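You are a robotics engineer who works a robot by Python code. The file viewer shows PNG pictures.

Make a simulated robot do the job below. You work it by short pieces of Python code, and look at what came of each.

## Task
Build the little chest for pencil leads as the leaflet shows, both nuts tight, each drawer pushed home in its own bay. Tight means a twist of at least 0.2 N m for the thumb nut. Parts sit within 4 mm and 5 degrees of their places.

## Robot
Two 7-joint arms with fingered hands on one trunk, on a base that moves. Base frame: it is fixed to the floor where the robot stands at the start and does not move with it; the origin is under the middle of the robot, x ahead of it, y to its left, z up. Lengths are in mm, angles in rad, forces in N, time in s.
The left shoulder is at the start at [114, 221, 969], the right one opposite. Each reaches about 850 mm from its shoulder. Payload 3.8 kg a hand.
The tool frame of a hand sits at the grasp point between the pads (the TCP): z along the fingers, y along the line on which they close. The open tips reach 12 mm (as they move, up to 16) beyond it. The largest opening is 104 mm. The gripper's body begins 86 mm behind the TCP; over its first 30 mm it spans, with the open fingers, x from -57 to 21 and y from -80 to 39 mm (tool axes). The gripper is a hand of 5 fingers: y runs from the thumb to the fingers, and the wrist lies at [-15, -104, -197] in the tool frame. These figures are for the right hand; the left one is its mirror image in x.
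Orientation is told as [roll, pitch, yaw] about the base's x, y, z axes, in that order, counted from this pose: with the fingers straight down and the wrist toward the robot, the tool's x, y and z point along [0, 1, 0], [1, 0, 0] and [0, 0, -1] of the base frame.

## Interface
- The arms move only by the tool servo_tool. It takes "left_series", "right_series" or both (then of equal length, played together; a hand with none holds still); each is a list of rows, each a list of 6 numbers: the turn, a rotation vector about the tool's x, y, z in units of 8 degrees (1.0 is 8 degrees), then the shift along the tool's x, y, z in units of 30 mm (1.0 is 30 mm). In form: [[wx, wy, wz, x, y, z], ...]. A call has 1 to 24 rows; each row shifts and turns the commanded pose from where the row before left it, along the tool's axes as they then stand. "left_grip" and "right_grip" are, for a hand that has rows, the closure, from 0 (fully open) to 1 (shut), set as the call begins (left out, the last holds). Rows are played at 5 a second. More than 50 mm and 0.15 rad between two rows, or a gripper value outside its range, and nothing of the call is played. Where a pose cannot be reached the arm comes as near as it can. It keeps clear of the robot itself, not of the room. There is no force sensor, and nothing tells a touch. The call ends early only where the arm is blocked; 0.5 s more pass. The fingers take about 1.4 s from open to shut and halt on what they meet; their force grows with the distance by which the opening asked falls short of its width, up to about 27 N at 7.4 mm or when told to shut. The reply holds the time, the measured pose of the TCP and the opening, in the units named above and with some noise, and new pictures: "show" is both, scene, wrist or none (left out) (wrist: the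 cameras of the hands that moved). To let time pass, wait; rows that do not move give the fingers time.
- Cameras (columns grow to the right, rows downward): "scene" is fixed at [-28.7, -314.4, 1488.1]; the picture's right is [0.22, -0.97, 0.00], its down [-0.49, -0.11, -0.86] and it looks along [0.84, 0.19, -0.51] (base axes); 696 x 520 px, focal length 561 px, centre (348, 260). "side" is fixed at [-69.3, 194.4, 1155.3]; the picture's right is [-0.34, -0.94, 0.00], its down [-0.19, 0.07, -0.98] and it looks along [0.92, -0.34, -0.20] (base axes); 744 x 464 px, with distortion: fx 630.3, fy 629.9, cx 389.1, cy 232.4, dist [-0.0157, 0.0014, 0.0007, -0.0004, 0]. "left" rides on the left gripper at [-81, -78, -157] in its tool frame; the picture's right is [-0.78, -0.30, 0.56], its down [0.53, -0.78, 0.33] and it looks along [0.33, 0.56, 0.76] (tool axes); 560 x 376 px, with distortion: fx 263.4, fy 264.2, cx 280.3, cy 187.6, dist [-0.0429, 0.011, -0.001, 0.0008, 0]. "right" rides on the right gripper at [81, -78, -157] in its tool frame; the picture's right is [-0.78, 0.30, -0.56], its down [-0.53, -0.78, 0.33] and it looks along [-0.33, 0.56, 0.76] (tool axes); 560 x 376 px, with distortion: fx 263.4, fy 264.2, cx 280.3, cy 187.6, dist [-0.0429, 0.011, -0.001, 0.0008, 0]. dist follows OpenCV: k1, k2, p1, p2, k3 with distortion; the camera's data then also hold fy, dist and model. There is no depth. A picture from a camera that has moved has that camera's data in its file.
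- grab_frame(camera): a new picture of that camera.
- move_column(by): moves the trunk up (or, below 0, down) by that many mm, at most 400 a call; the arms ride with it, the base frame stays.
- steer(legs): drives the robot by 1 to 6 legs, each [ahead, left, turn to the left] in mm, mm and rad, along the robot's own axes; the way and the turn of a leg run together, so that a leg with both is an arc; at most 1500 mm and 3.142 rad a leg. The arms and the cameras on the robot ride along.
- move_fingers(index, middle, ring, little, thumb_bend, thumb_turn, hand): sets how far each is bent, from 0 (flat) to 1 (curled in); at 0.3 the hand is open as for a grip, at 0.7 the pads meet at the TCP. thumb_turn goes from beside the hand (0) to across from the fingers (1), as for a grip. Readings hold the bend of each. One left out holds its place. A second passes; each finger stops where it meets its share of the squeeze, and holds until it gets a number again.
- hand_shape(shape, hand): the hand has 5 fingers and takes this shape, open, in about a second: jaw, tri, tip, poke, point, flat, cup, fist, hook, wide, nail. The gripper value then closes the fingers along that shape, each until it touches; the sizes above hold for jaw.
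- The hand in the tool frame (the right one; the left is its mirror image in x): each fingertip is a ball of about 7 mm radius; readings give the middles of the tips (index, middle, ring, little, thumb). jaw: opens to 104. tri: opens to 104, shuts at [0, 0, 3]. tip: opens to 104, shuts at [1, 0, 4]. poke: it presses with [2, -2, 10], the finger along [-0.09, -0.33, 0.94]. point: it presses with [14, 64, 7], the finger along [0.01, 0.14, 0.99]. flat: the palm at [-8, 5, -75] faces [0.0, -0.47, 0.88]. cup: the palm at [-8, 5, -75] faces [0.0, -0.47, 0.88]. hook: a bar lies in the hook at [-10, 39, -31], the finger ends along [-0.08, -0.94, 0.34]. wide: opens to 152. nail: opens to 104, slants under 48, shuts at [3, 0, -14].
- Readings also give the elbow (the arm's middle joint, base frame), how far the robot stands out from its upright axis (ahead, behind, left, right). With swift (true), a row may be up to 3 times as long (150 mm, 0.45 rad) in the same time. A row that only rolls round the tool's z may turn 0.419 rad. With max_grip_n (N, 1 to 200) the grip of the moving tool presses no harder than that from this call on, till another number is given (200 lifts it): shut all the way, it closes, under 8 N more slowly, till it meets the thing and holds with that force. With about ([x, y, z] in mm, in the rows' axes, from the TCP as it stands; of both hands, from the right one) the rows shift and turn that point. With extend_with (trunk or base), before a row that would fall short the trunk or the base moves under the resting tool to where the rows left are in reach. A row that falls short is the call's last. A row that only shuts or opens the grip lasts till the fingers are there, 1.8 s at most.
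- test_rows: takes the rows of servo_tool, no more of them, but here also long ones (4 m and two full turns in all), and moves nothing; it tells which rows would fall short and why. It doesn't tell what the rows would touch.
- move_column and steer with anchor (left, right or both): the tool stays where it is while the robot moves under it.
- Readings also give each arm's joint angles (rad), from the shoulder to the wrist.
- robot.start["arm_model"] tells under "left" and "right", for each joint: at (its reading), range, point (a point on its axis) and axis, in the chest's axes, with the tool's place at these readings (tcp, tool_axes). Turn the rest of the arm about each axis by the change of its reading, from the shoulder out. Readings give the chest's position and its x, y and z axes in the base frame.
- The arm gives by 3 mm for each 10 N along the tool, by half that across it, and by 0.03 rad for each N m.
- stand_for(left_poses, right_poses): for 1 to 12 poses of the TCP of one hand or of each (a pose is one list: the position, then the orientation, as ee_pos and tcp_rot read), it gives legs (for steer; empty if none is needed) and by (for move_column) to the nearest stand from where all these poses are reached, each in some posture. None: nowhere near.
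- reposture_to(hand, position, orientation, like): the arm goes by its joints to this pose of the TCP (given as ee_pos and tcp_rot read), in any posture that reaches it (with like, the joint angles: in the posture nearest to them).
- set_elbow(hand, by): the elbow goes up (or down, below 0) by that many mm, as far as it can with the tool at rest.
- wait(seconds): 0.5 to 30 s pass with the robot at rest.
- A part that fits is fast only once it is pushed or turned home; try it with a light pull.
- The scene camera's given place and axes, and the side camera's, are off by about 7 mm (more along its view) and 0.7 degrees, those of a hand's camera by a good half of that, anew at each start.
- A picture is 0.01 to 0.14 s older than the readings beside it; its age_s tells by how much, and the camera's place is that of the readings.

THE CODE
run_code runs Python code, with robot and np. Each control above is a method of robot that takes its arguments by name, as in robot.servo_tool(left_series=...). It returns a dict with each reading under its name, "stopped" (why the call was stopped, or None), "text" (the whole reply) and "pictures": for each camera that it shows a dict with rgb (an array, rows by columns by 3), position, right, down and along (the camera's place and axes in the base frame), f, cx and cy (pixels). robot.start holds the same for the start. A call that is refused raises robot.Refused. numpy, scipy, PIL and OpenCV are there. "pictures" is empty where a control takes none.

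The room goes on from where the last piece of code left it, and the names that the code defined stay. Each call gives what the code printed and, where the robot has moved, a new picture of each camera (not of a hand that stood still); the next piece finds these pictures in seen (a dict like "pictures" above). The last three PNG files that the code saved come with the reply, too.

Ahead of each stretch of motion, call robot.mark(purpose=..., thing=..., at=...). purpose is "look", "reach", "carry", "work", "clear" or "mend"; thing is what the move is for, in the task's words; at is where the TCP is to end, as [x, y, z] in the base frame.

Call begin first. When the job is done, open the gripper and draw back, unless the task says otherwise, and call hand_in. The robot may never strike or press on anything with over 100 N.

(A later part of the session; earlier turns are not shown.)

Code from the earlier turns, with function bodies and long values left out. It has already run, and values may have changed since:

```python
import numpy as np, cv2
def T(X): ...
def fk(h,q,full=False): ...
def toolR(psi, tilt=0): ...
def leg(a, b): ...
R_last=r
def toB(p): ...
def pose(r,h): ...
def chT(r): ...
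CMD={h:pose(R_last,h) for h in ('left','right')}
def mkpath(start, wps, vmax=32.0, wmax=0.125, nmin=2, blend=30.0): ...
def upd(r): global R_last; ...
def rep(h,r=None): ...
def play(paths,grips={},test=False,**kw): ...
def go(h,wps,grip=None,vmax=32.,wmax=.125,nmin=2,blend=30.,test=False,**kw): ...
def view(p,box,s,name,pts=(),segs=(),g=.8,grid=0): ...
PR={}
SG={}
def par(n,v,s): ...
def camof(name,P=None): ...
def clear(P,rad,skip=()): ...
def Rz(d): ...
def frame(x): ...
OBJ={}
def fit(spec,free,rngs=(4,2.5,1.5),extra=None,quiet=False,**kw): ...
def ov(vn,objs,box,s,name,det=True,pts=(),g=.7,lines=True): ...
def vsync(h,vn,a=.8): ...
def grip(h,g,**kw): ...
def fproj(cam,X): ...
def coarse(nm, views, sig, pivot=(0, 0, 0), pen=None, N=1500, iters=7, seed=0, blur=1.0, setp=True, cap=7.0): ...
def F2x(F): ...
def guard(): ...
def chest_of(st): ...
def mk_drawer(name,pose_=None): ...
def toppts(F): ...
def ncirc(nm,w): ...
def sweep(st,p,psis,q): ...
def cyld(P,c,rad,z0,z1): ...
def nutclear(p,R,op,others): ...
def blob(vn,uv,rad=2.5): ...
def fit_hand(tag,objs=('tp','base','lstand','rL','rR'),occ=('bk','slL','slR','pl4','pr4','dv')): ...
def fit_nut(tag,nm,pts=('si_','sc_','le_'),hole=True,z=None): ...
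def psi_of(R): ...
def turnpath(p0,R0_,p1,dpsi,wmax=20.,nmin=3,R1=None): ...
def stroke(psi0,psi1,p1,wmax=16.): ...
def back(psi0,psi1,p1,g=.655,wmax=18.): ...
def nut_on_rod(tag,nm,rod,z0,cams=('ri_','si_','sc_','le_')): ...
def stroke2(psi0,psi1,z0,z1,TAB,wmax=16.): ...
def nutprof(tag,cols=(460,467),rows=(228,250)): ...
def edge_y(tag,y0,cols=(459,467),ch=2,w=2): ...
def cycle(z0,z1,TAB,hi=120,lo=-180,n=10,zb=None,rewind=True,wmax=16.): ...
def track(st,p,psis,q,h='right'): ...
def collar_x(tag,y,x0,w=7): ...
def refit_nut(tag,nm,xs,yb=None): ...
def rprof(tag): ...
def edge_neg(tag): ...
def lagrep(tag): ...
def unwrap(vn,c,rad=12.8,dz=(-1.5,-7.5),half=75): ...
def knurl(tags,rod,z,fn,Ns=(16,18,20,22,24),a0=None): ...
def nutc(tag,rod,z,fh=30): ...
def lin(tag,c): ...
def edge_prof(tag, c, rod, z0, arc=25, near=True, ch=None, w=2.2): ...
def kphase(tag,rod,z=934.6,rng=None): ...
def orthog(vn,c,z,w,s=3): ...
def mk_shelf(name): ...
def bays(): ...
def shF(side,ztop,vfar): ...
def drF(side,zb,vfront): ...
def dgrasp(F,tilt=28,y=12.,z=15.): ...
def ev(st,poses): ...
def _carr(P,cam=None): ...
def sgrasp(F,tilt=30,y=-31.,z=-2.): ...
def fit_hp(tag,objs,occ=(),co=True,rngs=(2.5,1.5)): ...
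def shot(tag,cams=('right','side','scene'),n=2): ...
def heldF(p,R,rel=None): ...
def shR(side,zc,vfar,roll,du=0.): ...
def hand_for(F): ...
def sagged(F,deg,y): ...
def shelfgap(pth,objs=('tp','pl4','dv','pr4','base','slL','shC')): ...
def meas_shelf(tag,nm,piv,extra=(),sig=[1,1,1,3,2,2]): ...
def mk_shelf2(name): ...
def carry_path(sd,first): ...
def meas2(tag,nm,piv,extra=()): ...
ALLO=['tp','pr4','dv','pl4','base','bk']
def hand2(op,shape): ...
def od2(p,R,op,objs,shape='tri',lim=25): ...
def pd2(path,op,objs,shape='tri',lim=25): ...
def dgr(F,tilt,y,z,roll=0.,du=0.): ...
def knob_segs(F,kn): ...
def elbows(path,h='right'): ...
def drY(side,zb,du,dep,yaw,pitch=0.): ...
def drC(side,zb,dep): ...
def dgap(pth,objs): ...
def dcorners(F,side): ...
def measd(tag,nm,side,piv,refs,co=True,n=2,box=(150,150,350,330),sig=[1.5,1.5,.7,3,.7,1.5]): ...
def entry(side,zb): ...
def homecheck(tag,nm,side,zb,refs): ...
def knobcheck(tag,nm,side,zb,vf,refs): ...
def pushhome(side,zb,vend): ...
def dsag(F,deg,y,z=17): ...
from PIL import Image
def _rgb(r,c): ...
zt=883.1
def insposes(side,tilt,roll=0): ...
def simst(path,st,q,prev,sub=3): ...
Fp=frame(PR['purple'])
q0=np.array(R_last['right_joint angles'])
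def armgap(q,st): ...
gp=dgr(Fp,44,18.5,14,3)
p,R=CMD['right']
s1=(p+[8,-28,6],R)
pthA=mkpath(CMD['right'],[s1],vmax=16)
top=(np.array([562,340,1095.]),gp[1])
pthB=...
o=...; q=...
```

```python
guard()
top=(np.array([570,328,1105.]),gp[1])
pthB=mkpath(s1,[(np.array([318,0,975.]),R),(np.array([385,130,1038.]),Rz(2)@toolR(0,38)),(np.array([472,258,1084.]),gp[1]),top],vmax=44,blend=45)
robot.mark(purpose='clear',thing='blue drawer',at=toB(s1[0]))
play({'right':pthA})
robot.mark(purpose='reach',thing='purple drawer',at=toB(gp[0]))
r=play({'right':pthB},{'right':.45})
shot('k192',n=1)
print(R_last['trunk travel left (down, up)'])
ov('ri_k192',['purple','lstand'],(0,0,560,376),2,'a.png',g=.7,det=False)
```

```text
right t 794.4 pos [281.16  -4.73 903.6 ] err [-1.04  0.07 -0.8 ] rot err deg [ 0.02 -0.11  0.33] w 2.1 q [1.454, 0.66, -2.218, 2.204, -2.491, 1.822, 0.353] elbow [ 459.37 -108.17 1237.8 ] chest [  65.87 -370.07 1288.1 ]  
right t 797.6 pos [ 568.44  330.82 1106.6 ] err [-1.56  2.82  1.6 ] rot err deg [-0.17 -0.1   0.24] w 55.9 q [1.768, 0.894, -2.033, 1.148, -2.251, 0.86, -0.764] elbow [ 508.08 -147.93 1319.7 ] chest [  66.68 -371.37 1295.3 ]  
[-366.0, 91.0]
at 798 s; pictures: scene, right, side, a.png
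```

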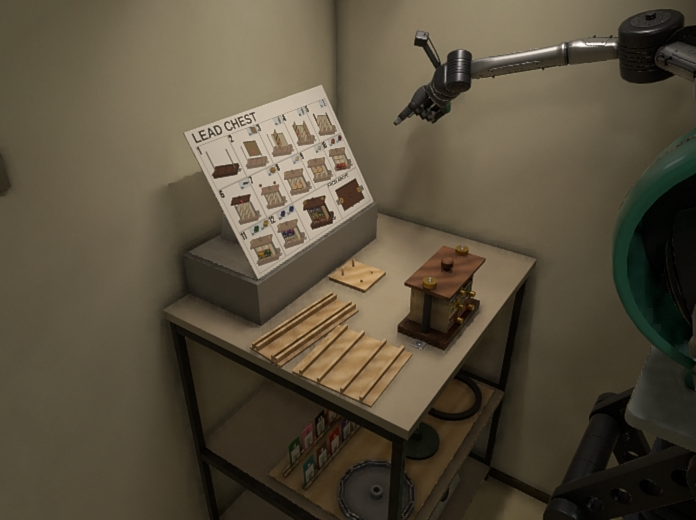

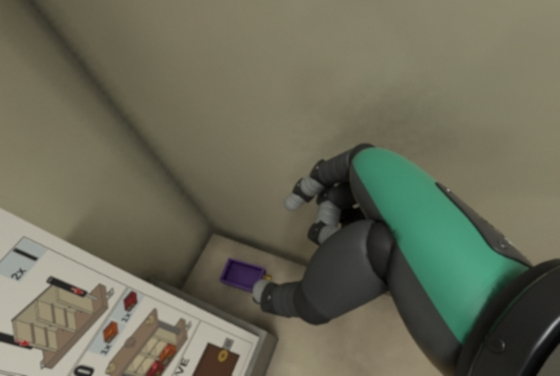

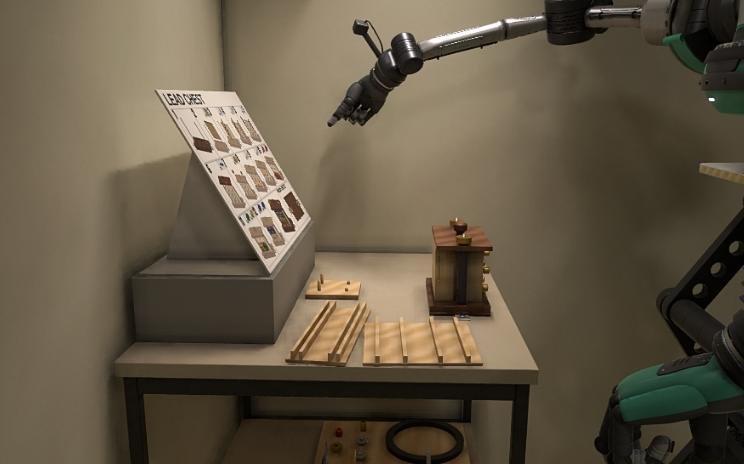

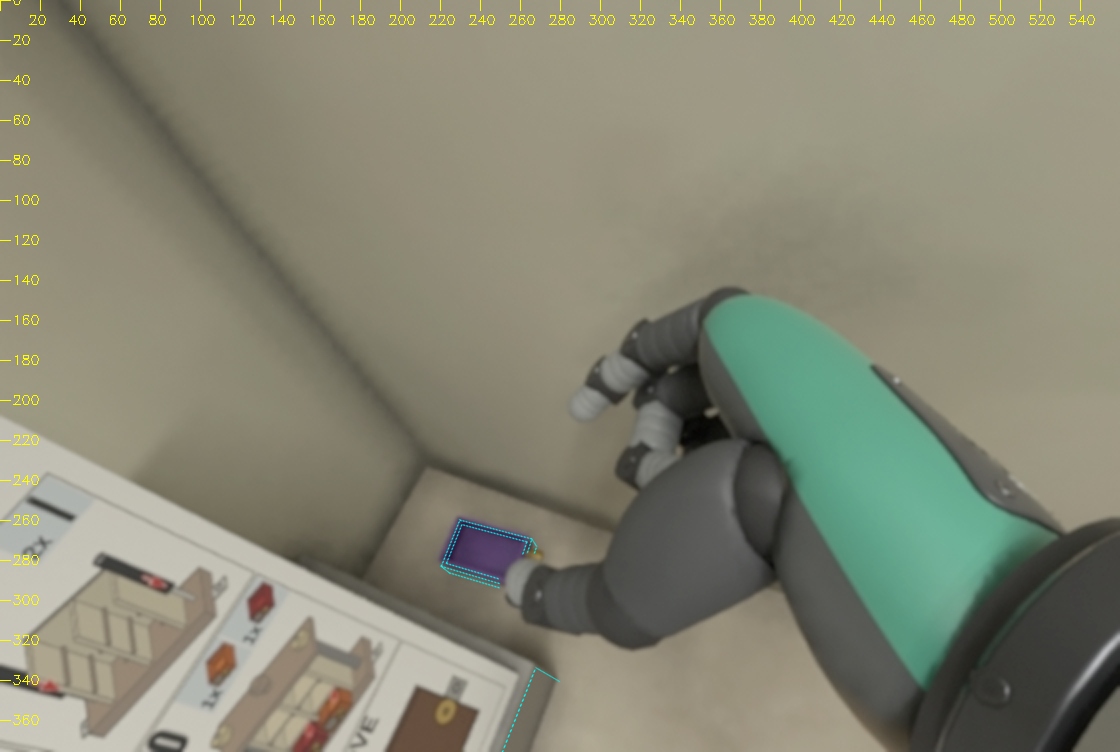

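```python
guard()
robot.mark(purpose='reach',thing='purple drawer',at=toB(CMD['right'][0]-[0,0,238]))
r=robot.move_column(by=-238); upd(r); print(r['stopped'],r['stands out'],chT(r)[0],T(r['right_elbow']))
print(pose(r,'right')[0],pose(r,'left')[0])
CMD['right']=(CMD['right'][0]-[0,0,238],CMD['right'][1]); CMD['left']=pose(r,'left')
rep('right')
shot('k193')
ov('ri_k193',['purple','lstand'],(0,0,560,376),2,'a.png',g=.7,det=False)
```

```text
None [715.0, 361.0, 544.0, 547.0] [  68.07 -297.71 1048.  ] [ 560.71 -153.35 1008.7 ]
[568.59 327.57 869.2 ] [-330.29  -23.78  605.9 ]
right t 801.6 pos [568.59 327.57 869.2 ] err [-1.41 -0.43  2.2 ] rot err deg [ 0.3  -0.17 -0.07] w 55.9 q [1.585, 1.201, -1.328, 1.567, -2.513, 1.134, -0.864] elbow [ 560.71 -153.35 1008.7 ] chest [  68.07 -297.71 1048.  ]
at 803 s; pictures: scene, right, left, side, a.png
```

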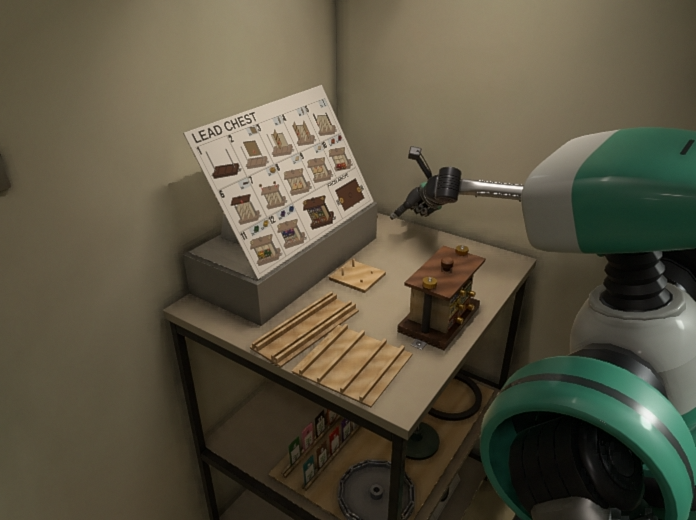

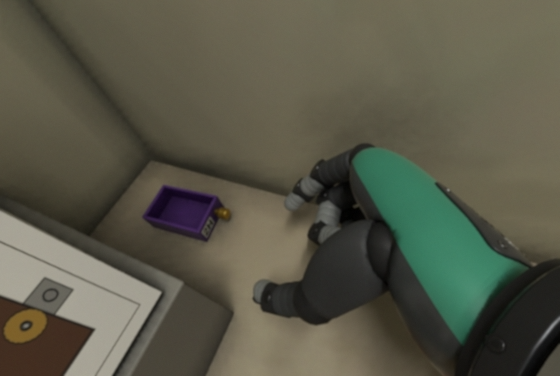

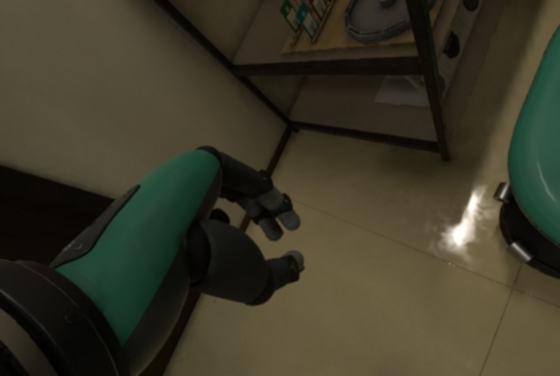

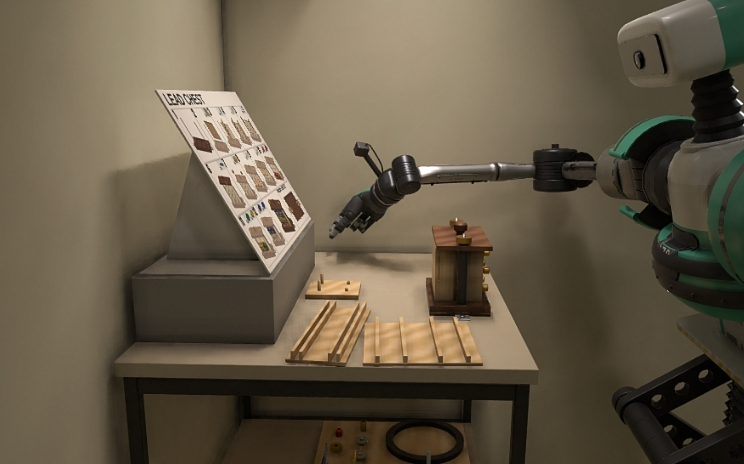

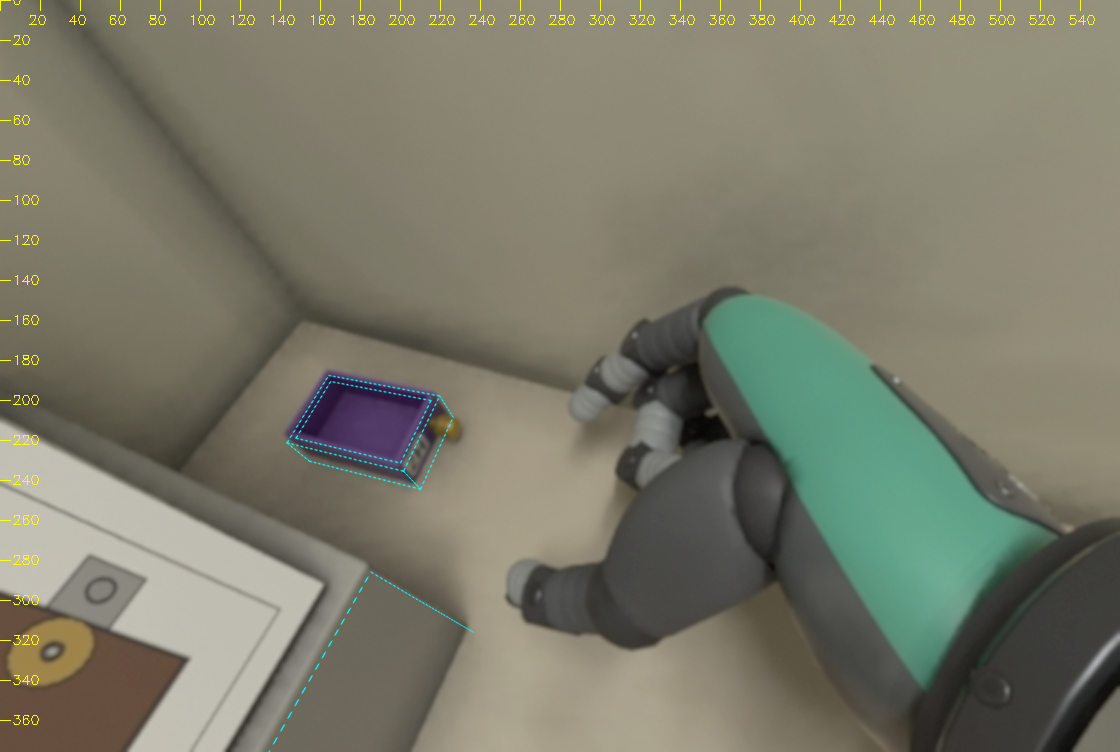

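```python
guard()
print(SG['purple'],SG['hp_ri_k193'])
par('purple',PR['purple'].copy(),[6,6,.3,.05,.05,3])
coarse('purple',{'ri_k193':[]},[4,4,.1,.05,.05,2],pivot=(0,36,0))
PR['purple'][2]=801.3; par('purple',PR['purple'].copy(),[6,6,.3,.05,.05,3])
fit({'ri_k193':(['purple'],[]),'ri_k192':(['purple'],[])},['purple','hp_ri_k192'],rngs=(3,2,1.5))
segs=[((655,585,700),(655,585,1300)),((630,576,801),(630,300,801)),((630,576,801),(500,576,801))]
e_=np.array([0,.5,.866]); c_=np.array([508,374.4-508*.016,906.]); segs+=[(c_,c_+300*e_),(c_,c_+[-200,3.2,0])]
segs=np.array(segs,float)
a=view(camof('ri_k193'),(0,0,300,376),3,None,segs=segs)
b=ov('ri_k193',['purple'],(120,150,260,275),6,'b.png',g=.6)
c=view(camof('ri_k192'),(0,0,300,376),3,None,segs=segs)
Image.fromarray(np.hstack([a,c])).save('a.png')
```

```text
(array([587.34, 425.82, 801.5 ,   0.  ,   0.  ,   1.21]), array([6.  , 6.  , 0.5 , 0.05, 0.05, 4.  ])) (array([0., 0., 0., 0., 0., 0.]), array([0.9 , 0.9 , 0.9 , 0.15, 0.15, 0.15]))
coarse purple [ 2.44  3.7   0.01  0.   -0.   -0.93] 66.7 from 43.4
purple [586.94 426.97 801.42   0.01  -0.     3.96] +- [0.22 0.24 0.27 0.05 0.05 0.27]
hp_ri_k192 [ 0.59  0.09  0.11  0.01 -0.08 -0.03] +- [0.72 0.71 0.86 0.12 0.13 0.15]
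   ri_k193 127 0.6   ri_k192 4 0.45
at 803 s; pictures: b.png, a.png
```

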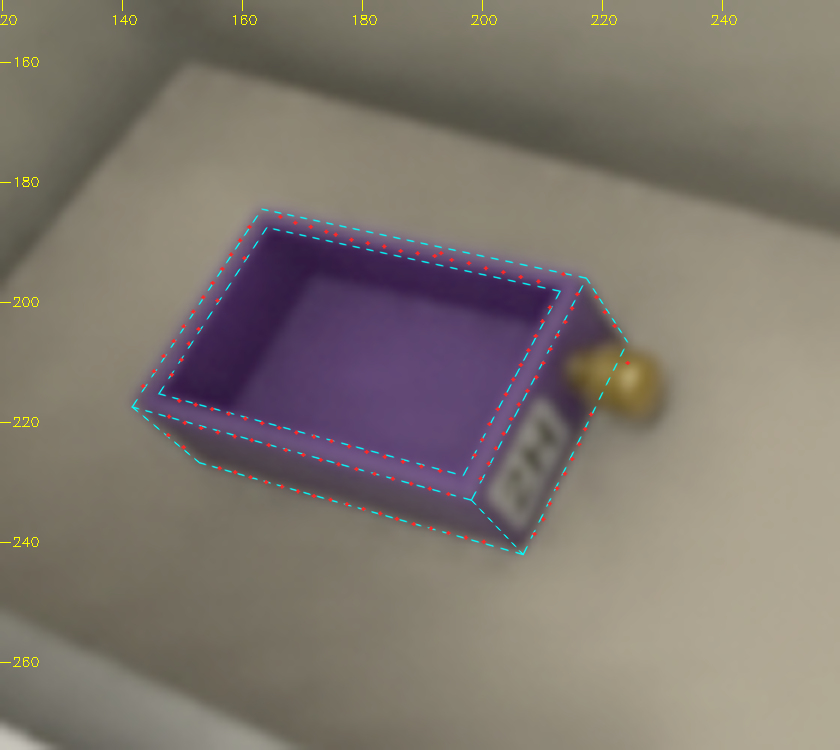

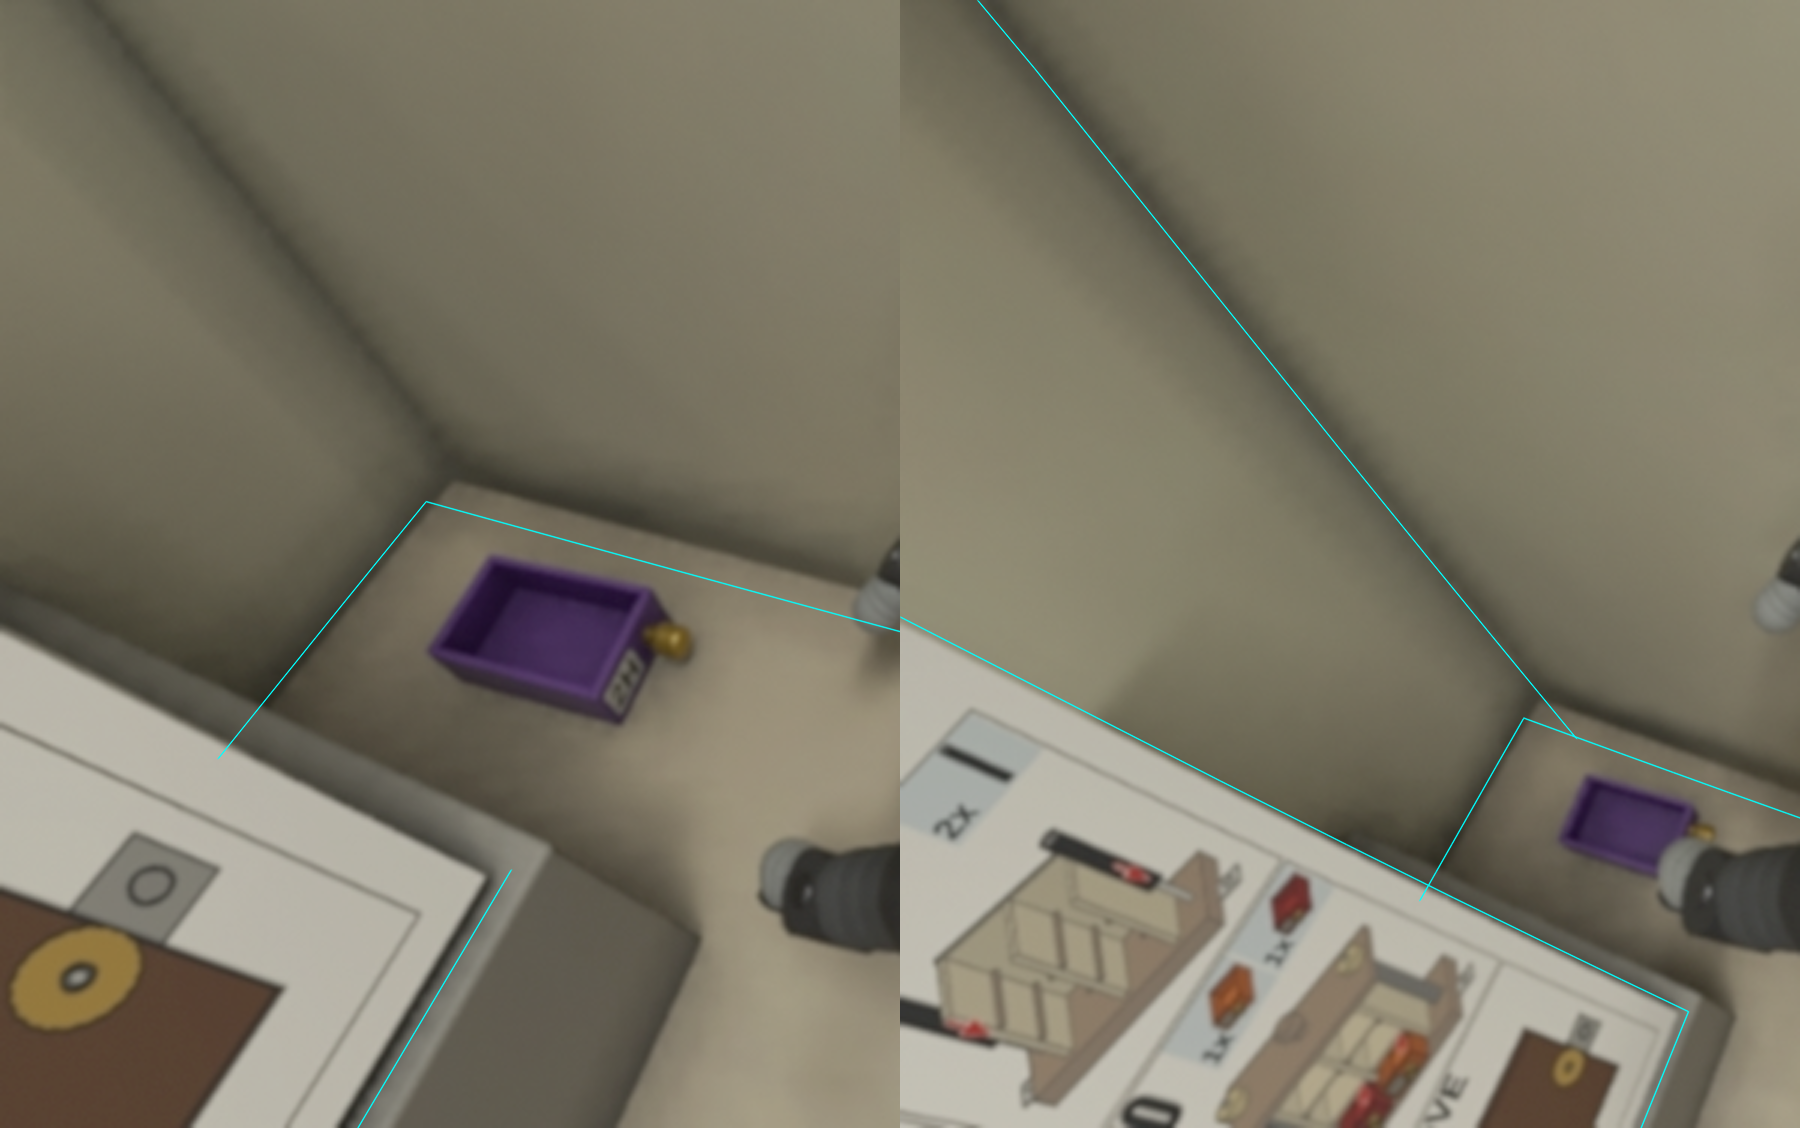

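```python
guard()
Fp=frame(PR['purple']); gp=dgr(Fp,44,18.5,14,2.5)
hov=(gp[0]+[.6,-8,18],gp[1])
pth=mkpath(CMD['right'],[(np.array([585,385,852.]),gp[1]),hov],vmax=20,blend=20)
print(gp[0],od2(*gp,55,['purple'],'tip',45),pd2(pth,55,['purple'],'tip',45))
t=play({'right':pth+[gp]},test=True)
if 'every row' in t['text']:
    robot.mark(purpose='reach',thing='purple drawer',at=toB(gp[0]))
    play({'right':pth})
    shot('k194')
    pv,Rv=fit_hp('k194',['purple'],[])
    ov('ri_k194',['purple','lstand'],(100,130,420,376),3,'a.png',g=.6)
```

```text
[585.95 442.94 818.01] {'purple': 5.4, 'table': 6.6, 'stand': 11.4, 'rwall': 18.6, 'leaflet': 8.3} {'stand': (23.9, 2), 'rwall': (18.0, 7), 'leaflet': (24.2, 7), 'purple': (8.4, 7), 'table': (24.6, 7)}
every row is in reach
right fingertips at the last pose, as now bent (base frame): [[1341.0, -66.0, 813.0], [1292.0, -95.0, 845.0], [1285.0, -111.0, 840.0], [1280.0, -123.0, 837.0], [1271.0, -46.0, 817.0]]
right t 804.6 pos [584.97 435.97 836.1 ] err [-1.59  1.03  0.09] rot err deg [0.04 0.2  0.21] w 55.9 q [1.627, 0.749, -1.328, 0.834, -2.513, 0.918, -1.045] elbow [476.93 -44.92 989.8 ] chest [  68.52 -297.76 1047.8 ]  
hp coarse [ 1.09  1.38 -0.05 -0.07  0.03 -0.06] 68.4 from 50.0
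hp_ri_k194 [ 1.31  1.84 -1.28 -0.05  0.08 -0.04] +- [0.14 0.14 0.33 0.14 0.14 0.12]
   ri_k194 221 0.62
vis [586.31 437.56 834.62] d [-0.24  2.62 -1.39] rot [0.22 0.24 0.16]
at 806 s; pictures: scene, right, side, a.png
```

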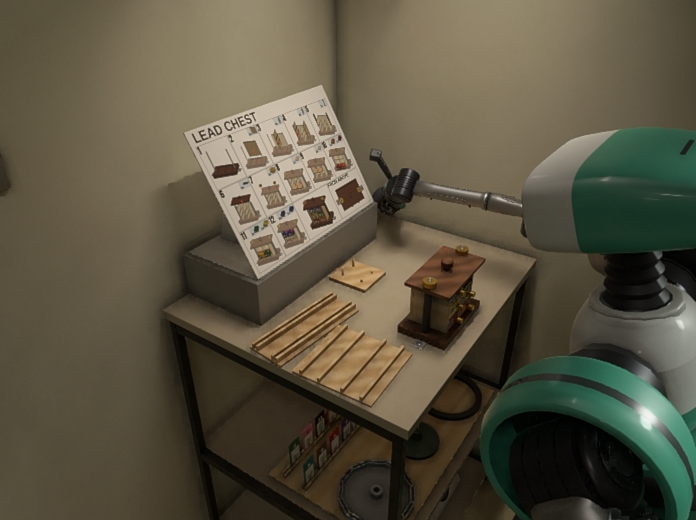

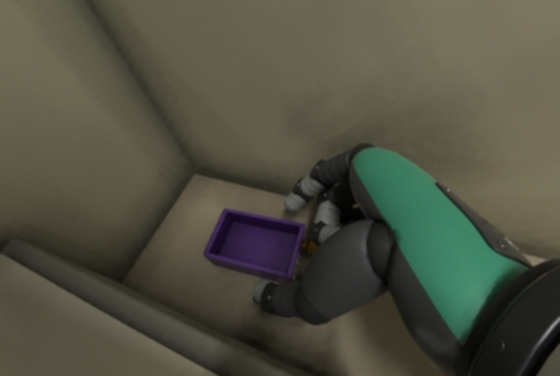

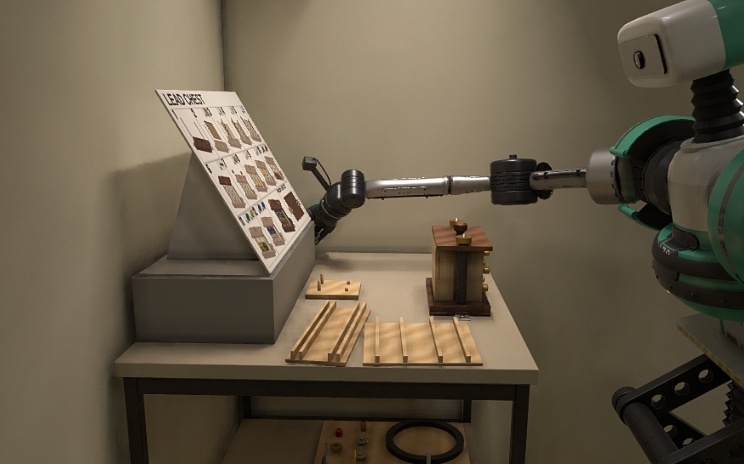

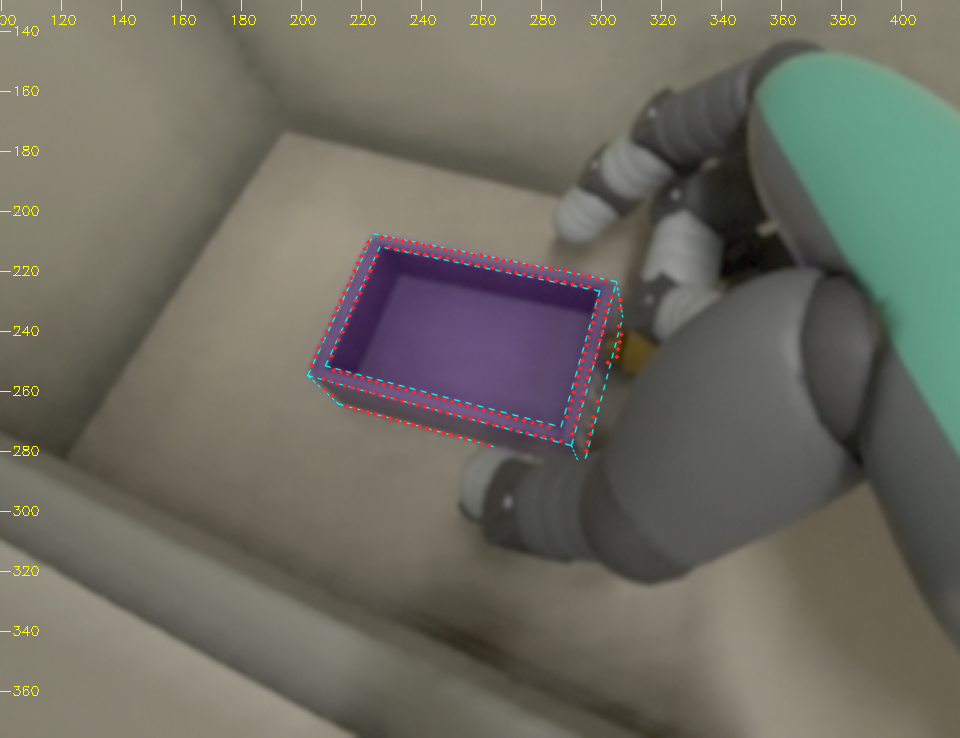

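```python
guard()
vsync('right','ri_k194',.75)
go('right',[gp],vmax=8)
grip('right',1.0,max_grip_n=16)
k=shot('k195')
pv,Rv=fit_hp('k195',['purple'],[],co=True)
F=frame(PR['purple'])
print('tips',(((pv+k195['tips']['right'][[0,4]]@Rv.T)-F[0])@F[1]).ravel())
ov('ri_k195',['purple'],(130,140,400,370),4,'a.png',g=.6)
F2=dsag(F,2.2,18.5,14); REL=(Rv.T@(F2[0]-pv),Rv.T@F2[1])
```

```text
right t 806.6 pos [585.24 439.81 818.3 ] err [-0.71 -3.13  0.29] rot err deg [-0.23 -0.11  0.16] w 55.9 q [1.611, 0.705, -1.335, 0.764, -2.522, 0.881, -1.044] elbow [470.55 -38.12 984.  ] chest [  68.52 -297.76 1047.8 ]  
grip 37.7 [  1.6  26.2   3.8  -9.   -3.1 -52.8  -1.  -27.3   2.9] 
hp coarse [ 1.51  2.34 -0.32 -0.05  0.07 -0.04] 69.6 from 38.9
hp_ri_k195 [ 1.6   2.47 -0.9  -0.02  0.08 -0.05] +- [0.12 0.12 0.28 0.14 0.14 0.12]
   ri_k195 231 0.64
vis [587.05 442.14 817.5 ] d [ 1.1 -0.8 -0.5] rot [-0.25 -0.03  0.11]
tips [ 27.25  18.96  13.31 -26.24  16.36  14.49]
at 809 s; pictures: scene, right, side, a.png
```

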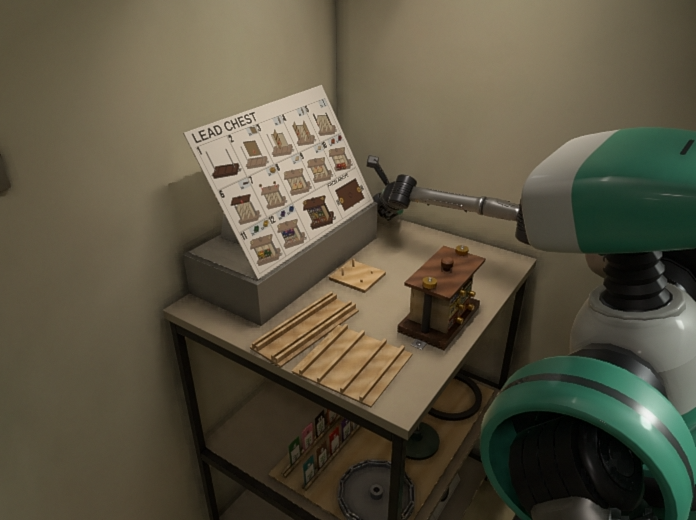

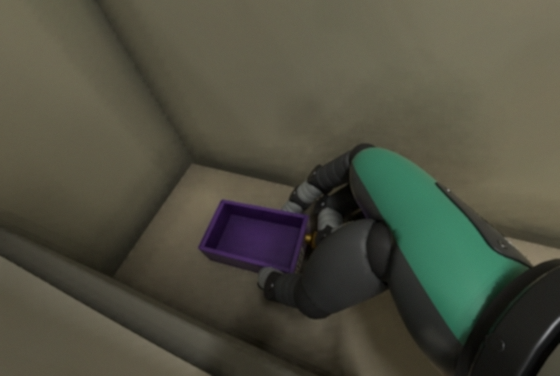

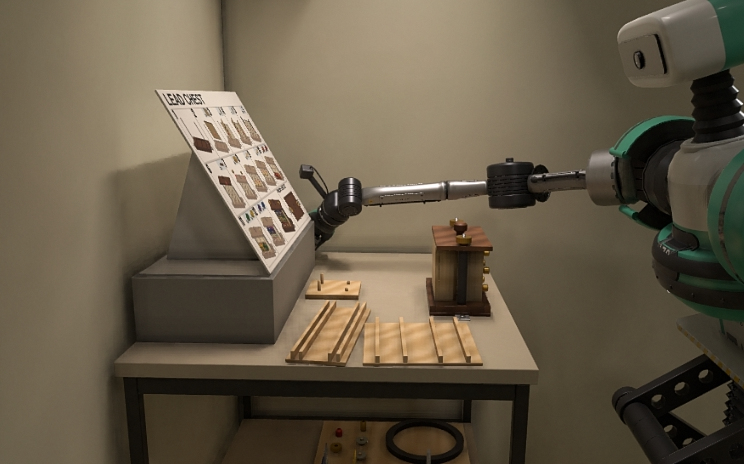

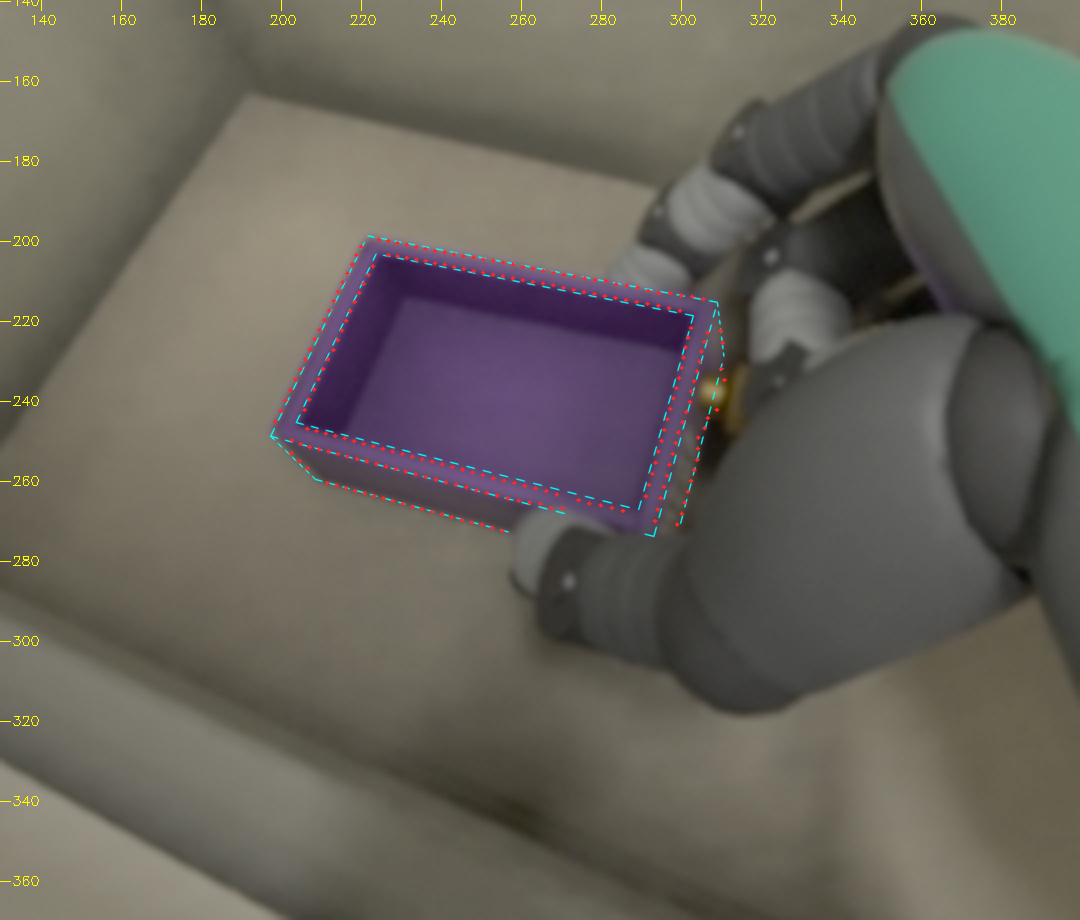

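```python
guard()
p,R=CMD['right']
out=(np.array([566,345,866.]),R)
pth=mkpath(CMD['right'],[(p+[1,-8,20],R),(np.array([582,385,856.]),R),out],vmax=20,blend=14)
print(pd2(pth,39,[],'tip',45),dgap(pth,['lstand']),[e[1] for e in elbows(pth)])
t=play({'right':pth},test=True)
if 'every row' in t['text']:
    robot.mark(purpose='carry',thing='purple drawer',at=toB(out[0]))
    play({'right':pth})
    k=shot('k196',n=1)
```

```text
{'table': (14.8, 0), 'stand': (16.1, 0), 'rwall': (18.8, 0), 'leaflet': (15.0, 0)} {'lstand': (25.4, 7)} [472, 486, 504, 519, 531, 541, 547, 549]
every row is in reach
right fingertips at the last pose, as now bent (base frame): [[1278.0, -149.0, 864.0], [1238.0, -190.0, 903.0], [1231.0, -205.0, 896.0], [1227.0, -217.0, 892.0], [1227.0, -135.0, 866.0]]
right t 811.1 pos [564.82 342.5  867.2 ] err [-1.18 -2.5   1.2 ] rot err deg [-0.16 -0.22 -0.07] w 37.6 q [1.58, 1.129, -1.309, 1.499, -2.543, 1.168, -0.862] elbow [ 548.64 -135.33 1003.9 ] chest [  68.68 -297.91 1047.8 ]
at 812 s; pictures: scene, right, side
```

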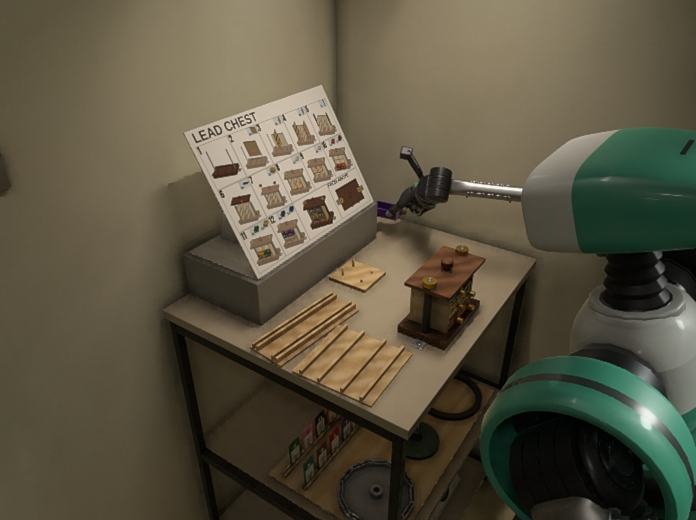

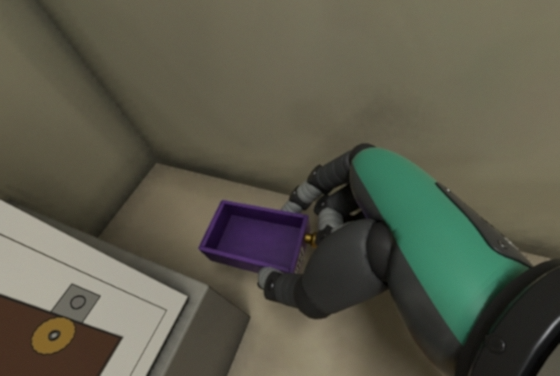

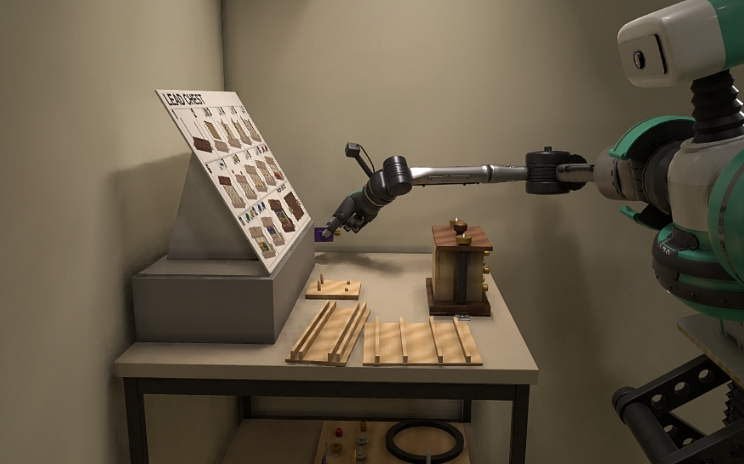

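```python
guard()
qn=np.array(R_last['right_joint angles']); p,R=CMD['right']
tgt=hand_for(drY(1,zt+3.2,-2,-6,7)); print(tgt[0])
for du,dv,up in ((20,-95,185),(20,-110,185),(35,-95,185),(35,-110,170),(20,-110,160)):
    q=qn.copy(); cz=1048
    for f in (.25,.5,.75,1):
        P=(p+[0,0,up*f],R); o,q=simst([P],(67,-348,88,1048+up*f),q,P)
    st=(67+du,-348+dv,88,1048+up); P=(P[0]+[du,dv,0],R)
    Rm=Rz(-6)@tgt[1]
    pth=mkpath(P,[(np.array([440,80,1015.]),Rm),(np.array([350,-35,975.]),Rm),(tgt[0]+[3,-16,8],tgt[1]),tgt],vmax=36,blend=35)
    o,q2=simst(pth+[hand_for(drC(1,zt+1,39))],st,q,P)
    print(st,'start',P[0],'max elbow',o[:,3].max().round(),o[:,6].max().round(),'marg',o[:,7].min().round(2),o[:,8].max().round(3),o[-2,9:],dgap(pth,ALLO))
```

```text
[323.18 -24.64 902.25]
(87, -443, 88, 1233) start [ 586.  250. 1051.] max elbow 574.0 574.0 marg 0.0 0.001 [ 1.53  0.88 -2.19  2.27 -2.85  1.73  0.24] {'tp': (5.9, 13), 'pr4': (6.4, 14), 'dv': (12.0, 14)}
(87, -458, 88, 1233) start [ 586.  235. 1051.] max elbow 569.0 569.0 marg 0.0 0.001 [ 1.5   0.89 -2.13  2.23 -2.86  1.71  0.2 ] {'tp': (5.8, 13), 'pr4': (6.4, 14), 'dv': (12.0, 14)}
(102, -443, 88, 1233) start [ 601.  250. 1051.] max elbow 584.0 584.0 marg 0.0 0.0 [ 1.47  0.85 -2.11  2.26 -2.86  1.78  0.23] {'tp': (6.0, 13), 'pr4': (6.4, 14), 'dv': (12.0, 14)}
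(102, -458, 88, 1218) start [ 601.  235. 1036.] max elbow 581.0 581.0 marg 0.0 0.0 [ 1.43  0.89 -2.    2.26 -2.86  1.78  0.14] {'tp': (5.9, 13), 'pr4': (6.4, 14), 'dv': (12.0, 14)}
(87, -458, 88, 1208) start [ 586.  235. 1026.] max elbow 573.0 573.0 marg 0.0 0.001 [ 1.48  0.95 -2.02  2.3  -2.86  1.76  0.12] {'tp': (5.8, 13), 'pr4': (6.4, 14), 'dv': (12.0, 14)}
at 812 s; pictures: none, as the robot has not moved
```

```python
guard()
robot.mark(purpose='carry',thing='purple drawer',at=toB(CMD['right'][0]+[0,0,185]))
r=robot.move_column(by=185); upd(r); print(r['stopped'],chT(r)[0],T(r['right_elbow']),pose(r,'right')[0],r['right_gripper_width'])
if not r['stopped']:
    L=leg((67,-348,88),(83,-453,88)); print(L)
    robot.mark(purpose='carry',thing='purple drawer',at=toB(CMD['right'][0]+[16,-105,185]))
    r=robot.steer(legs=[L]); upd(r); print(r['stopped'],chT(r)[0],T(r['right_elbow']),pose(r,'right')[0],r['right_gripper_width'],r['robot x, y, heading'])
k=shot('k197',n=1)
print(k['pose']['right'],R_last['right_joint angles'])
```

```text
None [  66.2  -360.66 1239.5 ] [ 502.58 -139.21 1185.5 ] [ 564.98  343.51 1049.9 ] 37.6
[-104.37764488976504, -19.654700386068146, 0.0]
None [  82.3  -462.25 1240.3 ] [ 520.48 -245.9  1185.9 ] [ 580.22  241.06 1050.  ] 37.6 [522.7, -719.7, 1.173]
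(array([ 579.71,  241.14, 1050.65]), array([[-0.02,  1.  , -0.08],
       [ 0.72,  0.07,  0.69],
       [ 0.69, -0.04, -0.72]])) [1.309, 0.88, -1.187, 1.14, -2.606, 1.086, -0.99]
at 817 s; pictures: scene, right, left, side
```

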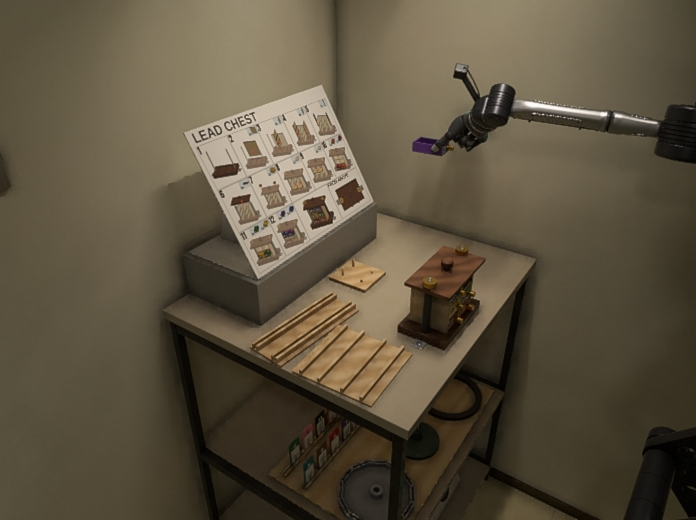

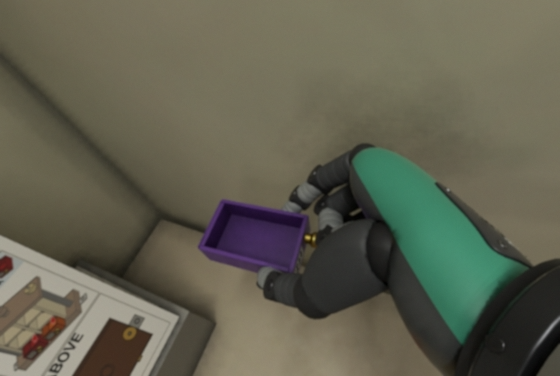

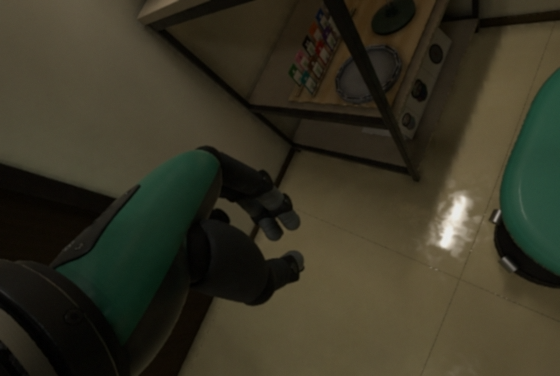

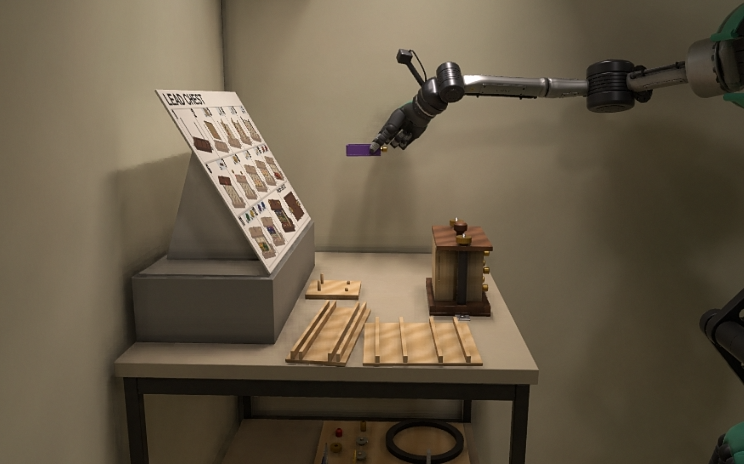

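```python
guard()
CMD['right']=k197['pose']['right']; CMD['left']=pose(R_last,'left')
OBJ['d2']=mk_drawer('d2'); x0=F2x(heldF(*CMD['right'])); par('d2',x0.copy(),[4,4,3,3,.5,1]); print(x0)
coarse('d2',{'si_k197':[],'sc_k197':[]},[3,3,2,2,.3,.7],pivot=(0,18,14))
fit({'si_k197':(['d2'],[]),'sc_k197':(['d2'],[])},['d2'],rngs=(2,1.5))
F=frame(PR['d2']); ims=[]
for vn in ('si_k197','sc_k197'):
    c=fproj(camof(vn),F[0]+F[1]@[0,35,11]).round().astype(int); ims.append(ov(vn,['d2'],(c[0]-30,c[1]-20,c[0]+30,c[1]+20),12,None,g=.6))
Image.fromarray(np.hstack(ims)).save('a.png')
p,R=CMD['right']; Rm=Rz(-6)@tgt[1]
pth=mkpath(CMD['right'],[(np.array([425,115,1020.]),Rm),(np.array([340,-35,978.]),Rm),(tgt[0]+[3,-20,10],Rz(-2)@tgt[1]),(tgt[0]+[0,-4,0],tgt[1])],vmax=34,blend=35)
print(len(pth),dgap(pth,ALLO),pd2(pth,39,ALLO,'tip',40)); print([(e[1],e[2]) for e in elbows(pth)])
play({'right':pth+entry(1,886.3)[::4]+[hand_for(drC(1,zt+1,39))]},test=True)
```

```text
[ 579.66  225.45 1035.28   -2.17   -0.03    4.01]
coarse d2 [ 2.19 -0.5   1.93  0.94  0.06  0.06] 48.5 from 42.7
d2 [ 581.94  226.3  1035.37   -0.84    0.11    4.3 ] +- [1.19 0.48 0.53 0.64 0.47 0.77]
   si_k197 14 0.43   sc_k197 14 0.34
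16 {'tp': (6.6, 15), 'pr4': (10.3, 15), 'dv': (16.0, 15)} {'rwall': (36.9, 0)}
[(529, 0.24), (538, 0.21), (544, 0.18), (548, 0.15), (550, 0.12), (551, 0.09), (551, 0.07), (553, 0.05), (555, 0.02), (556, 0.0), (555, 0.0), (552, 0.0), (548, 0.0), (544, 0.0), (541, 0.0), (539, 0.0)]
every row is in reach
right fingertips at the last pose, as now bent (base frame): [[935.0, -366.0, 897.0], [891.0, -404.0, 935.0], [884.0, -420.0, 928.0], [878.0, -430.0, 923.0], [886.0, -347.0, 900.0]]
at 817 s; pictures: scene, side, a.png
```

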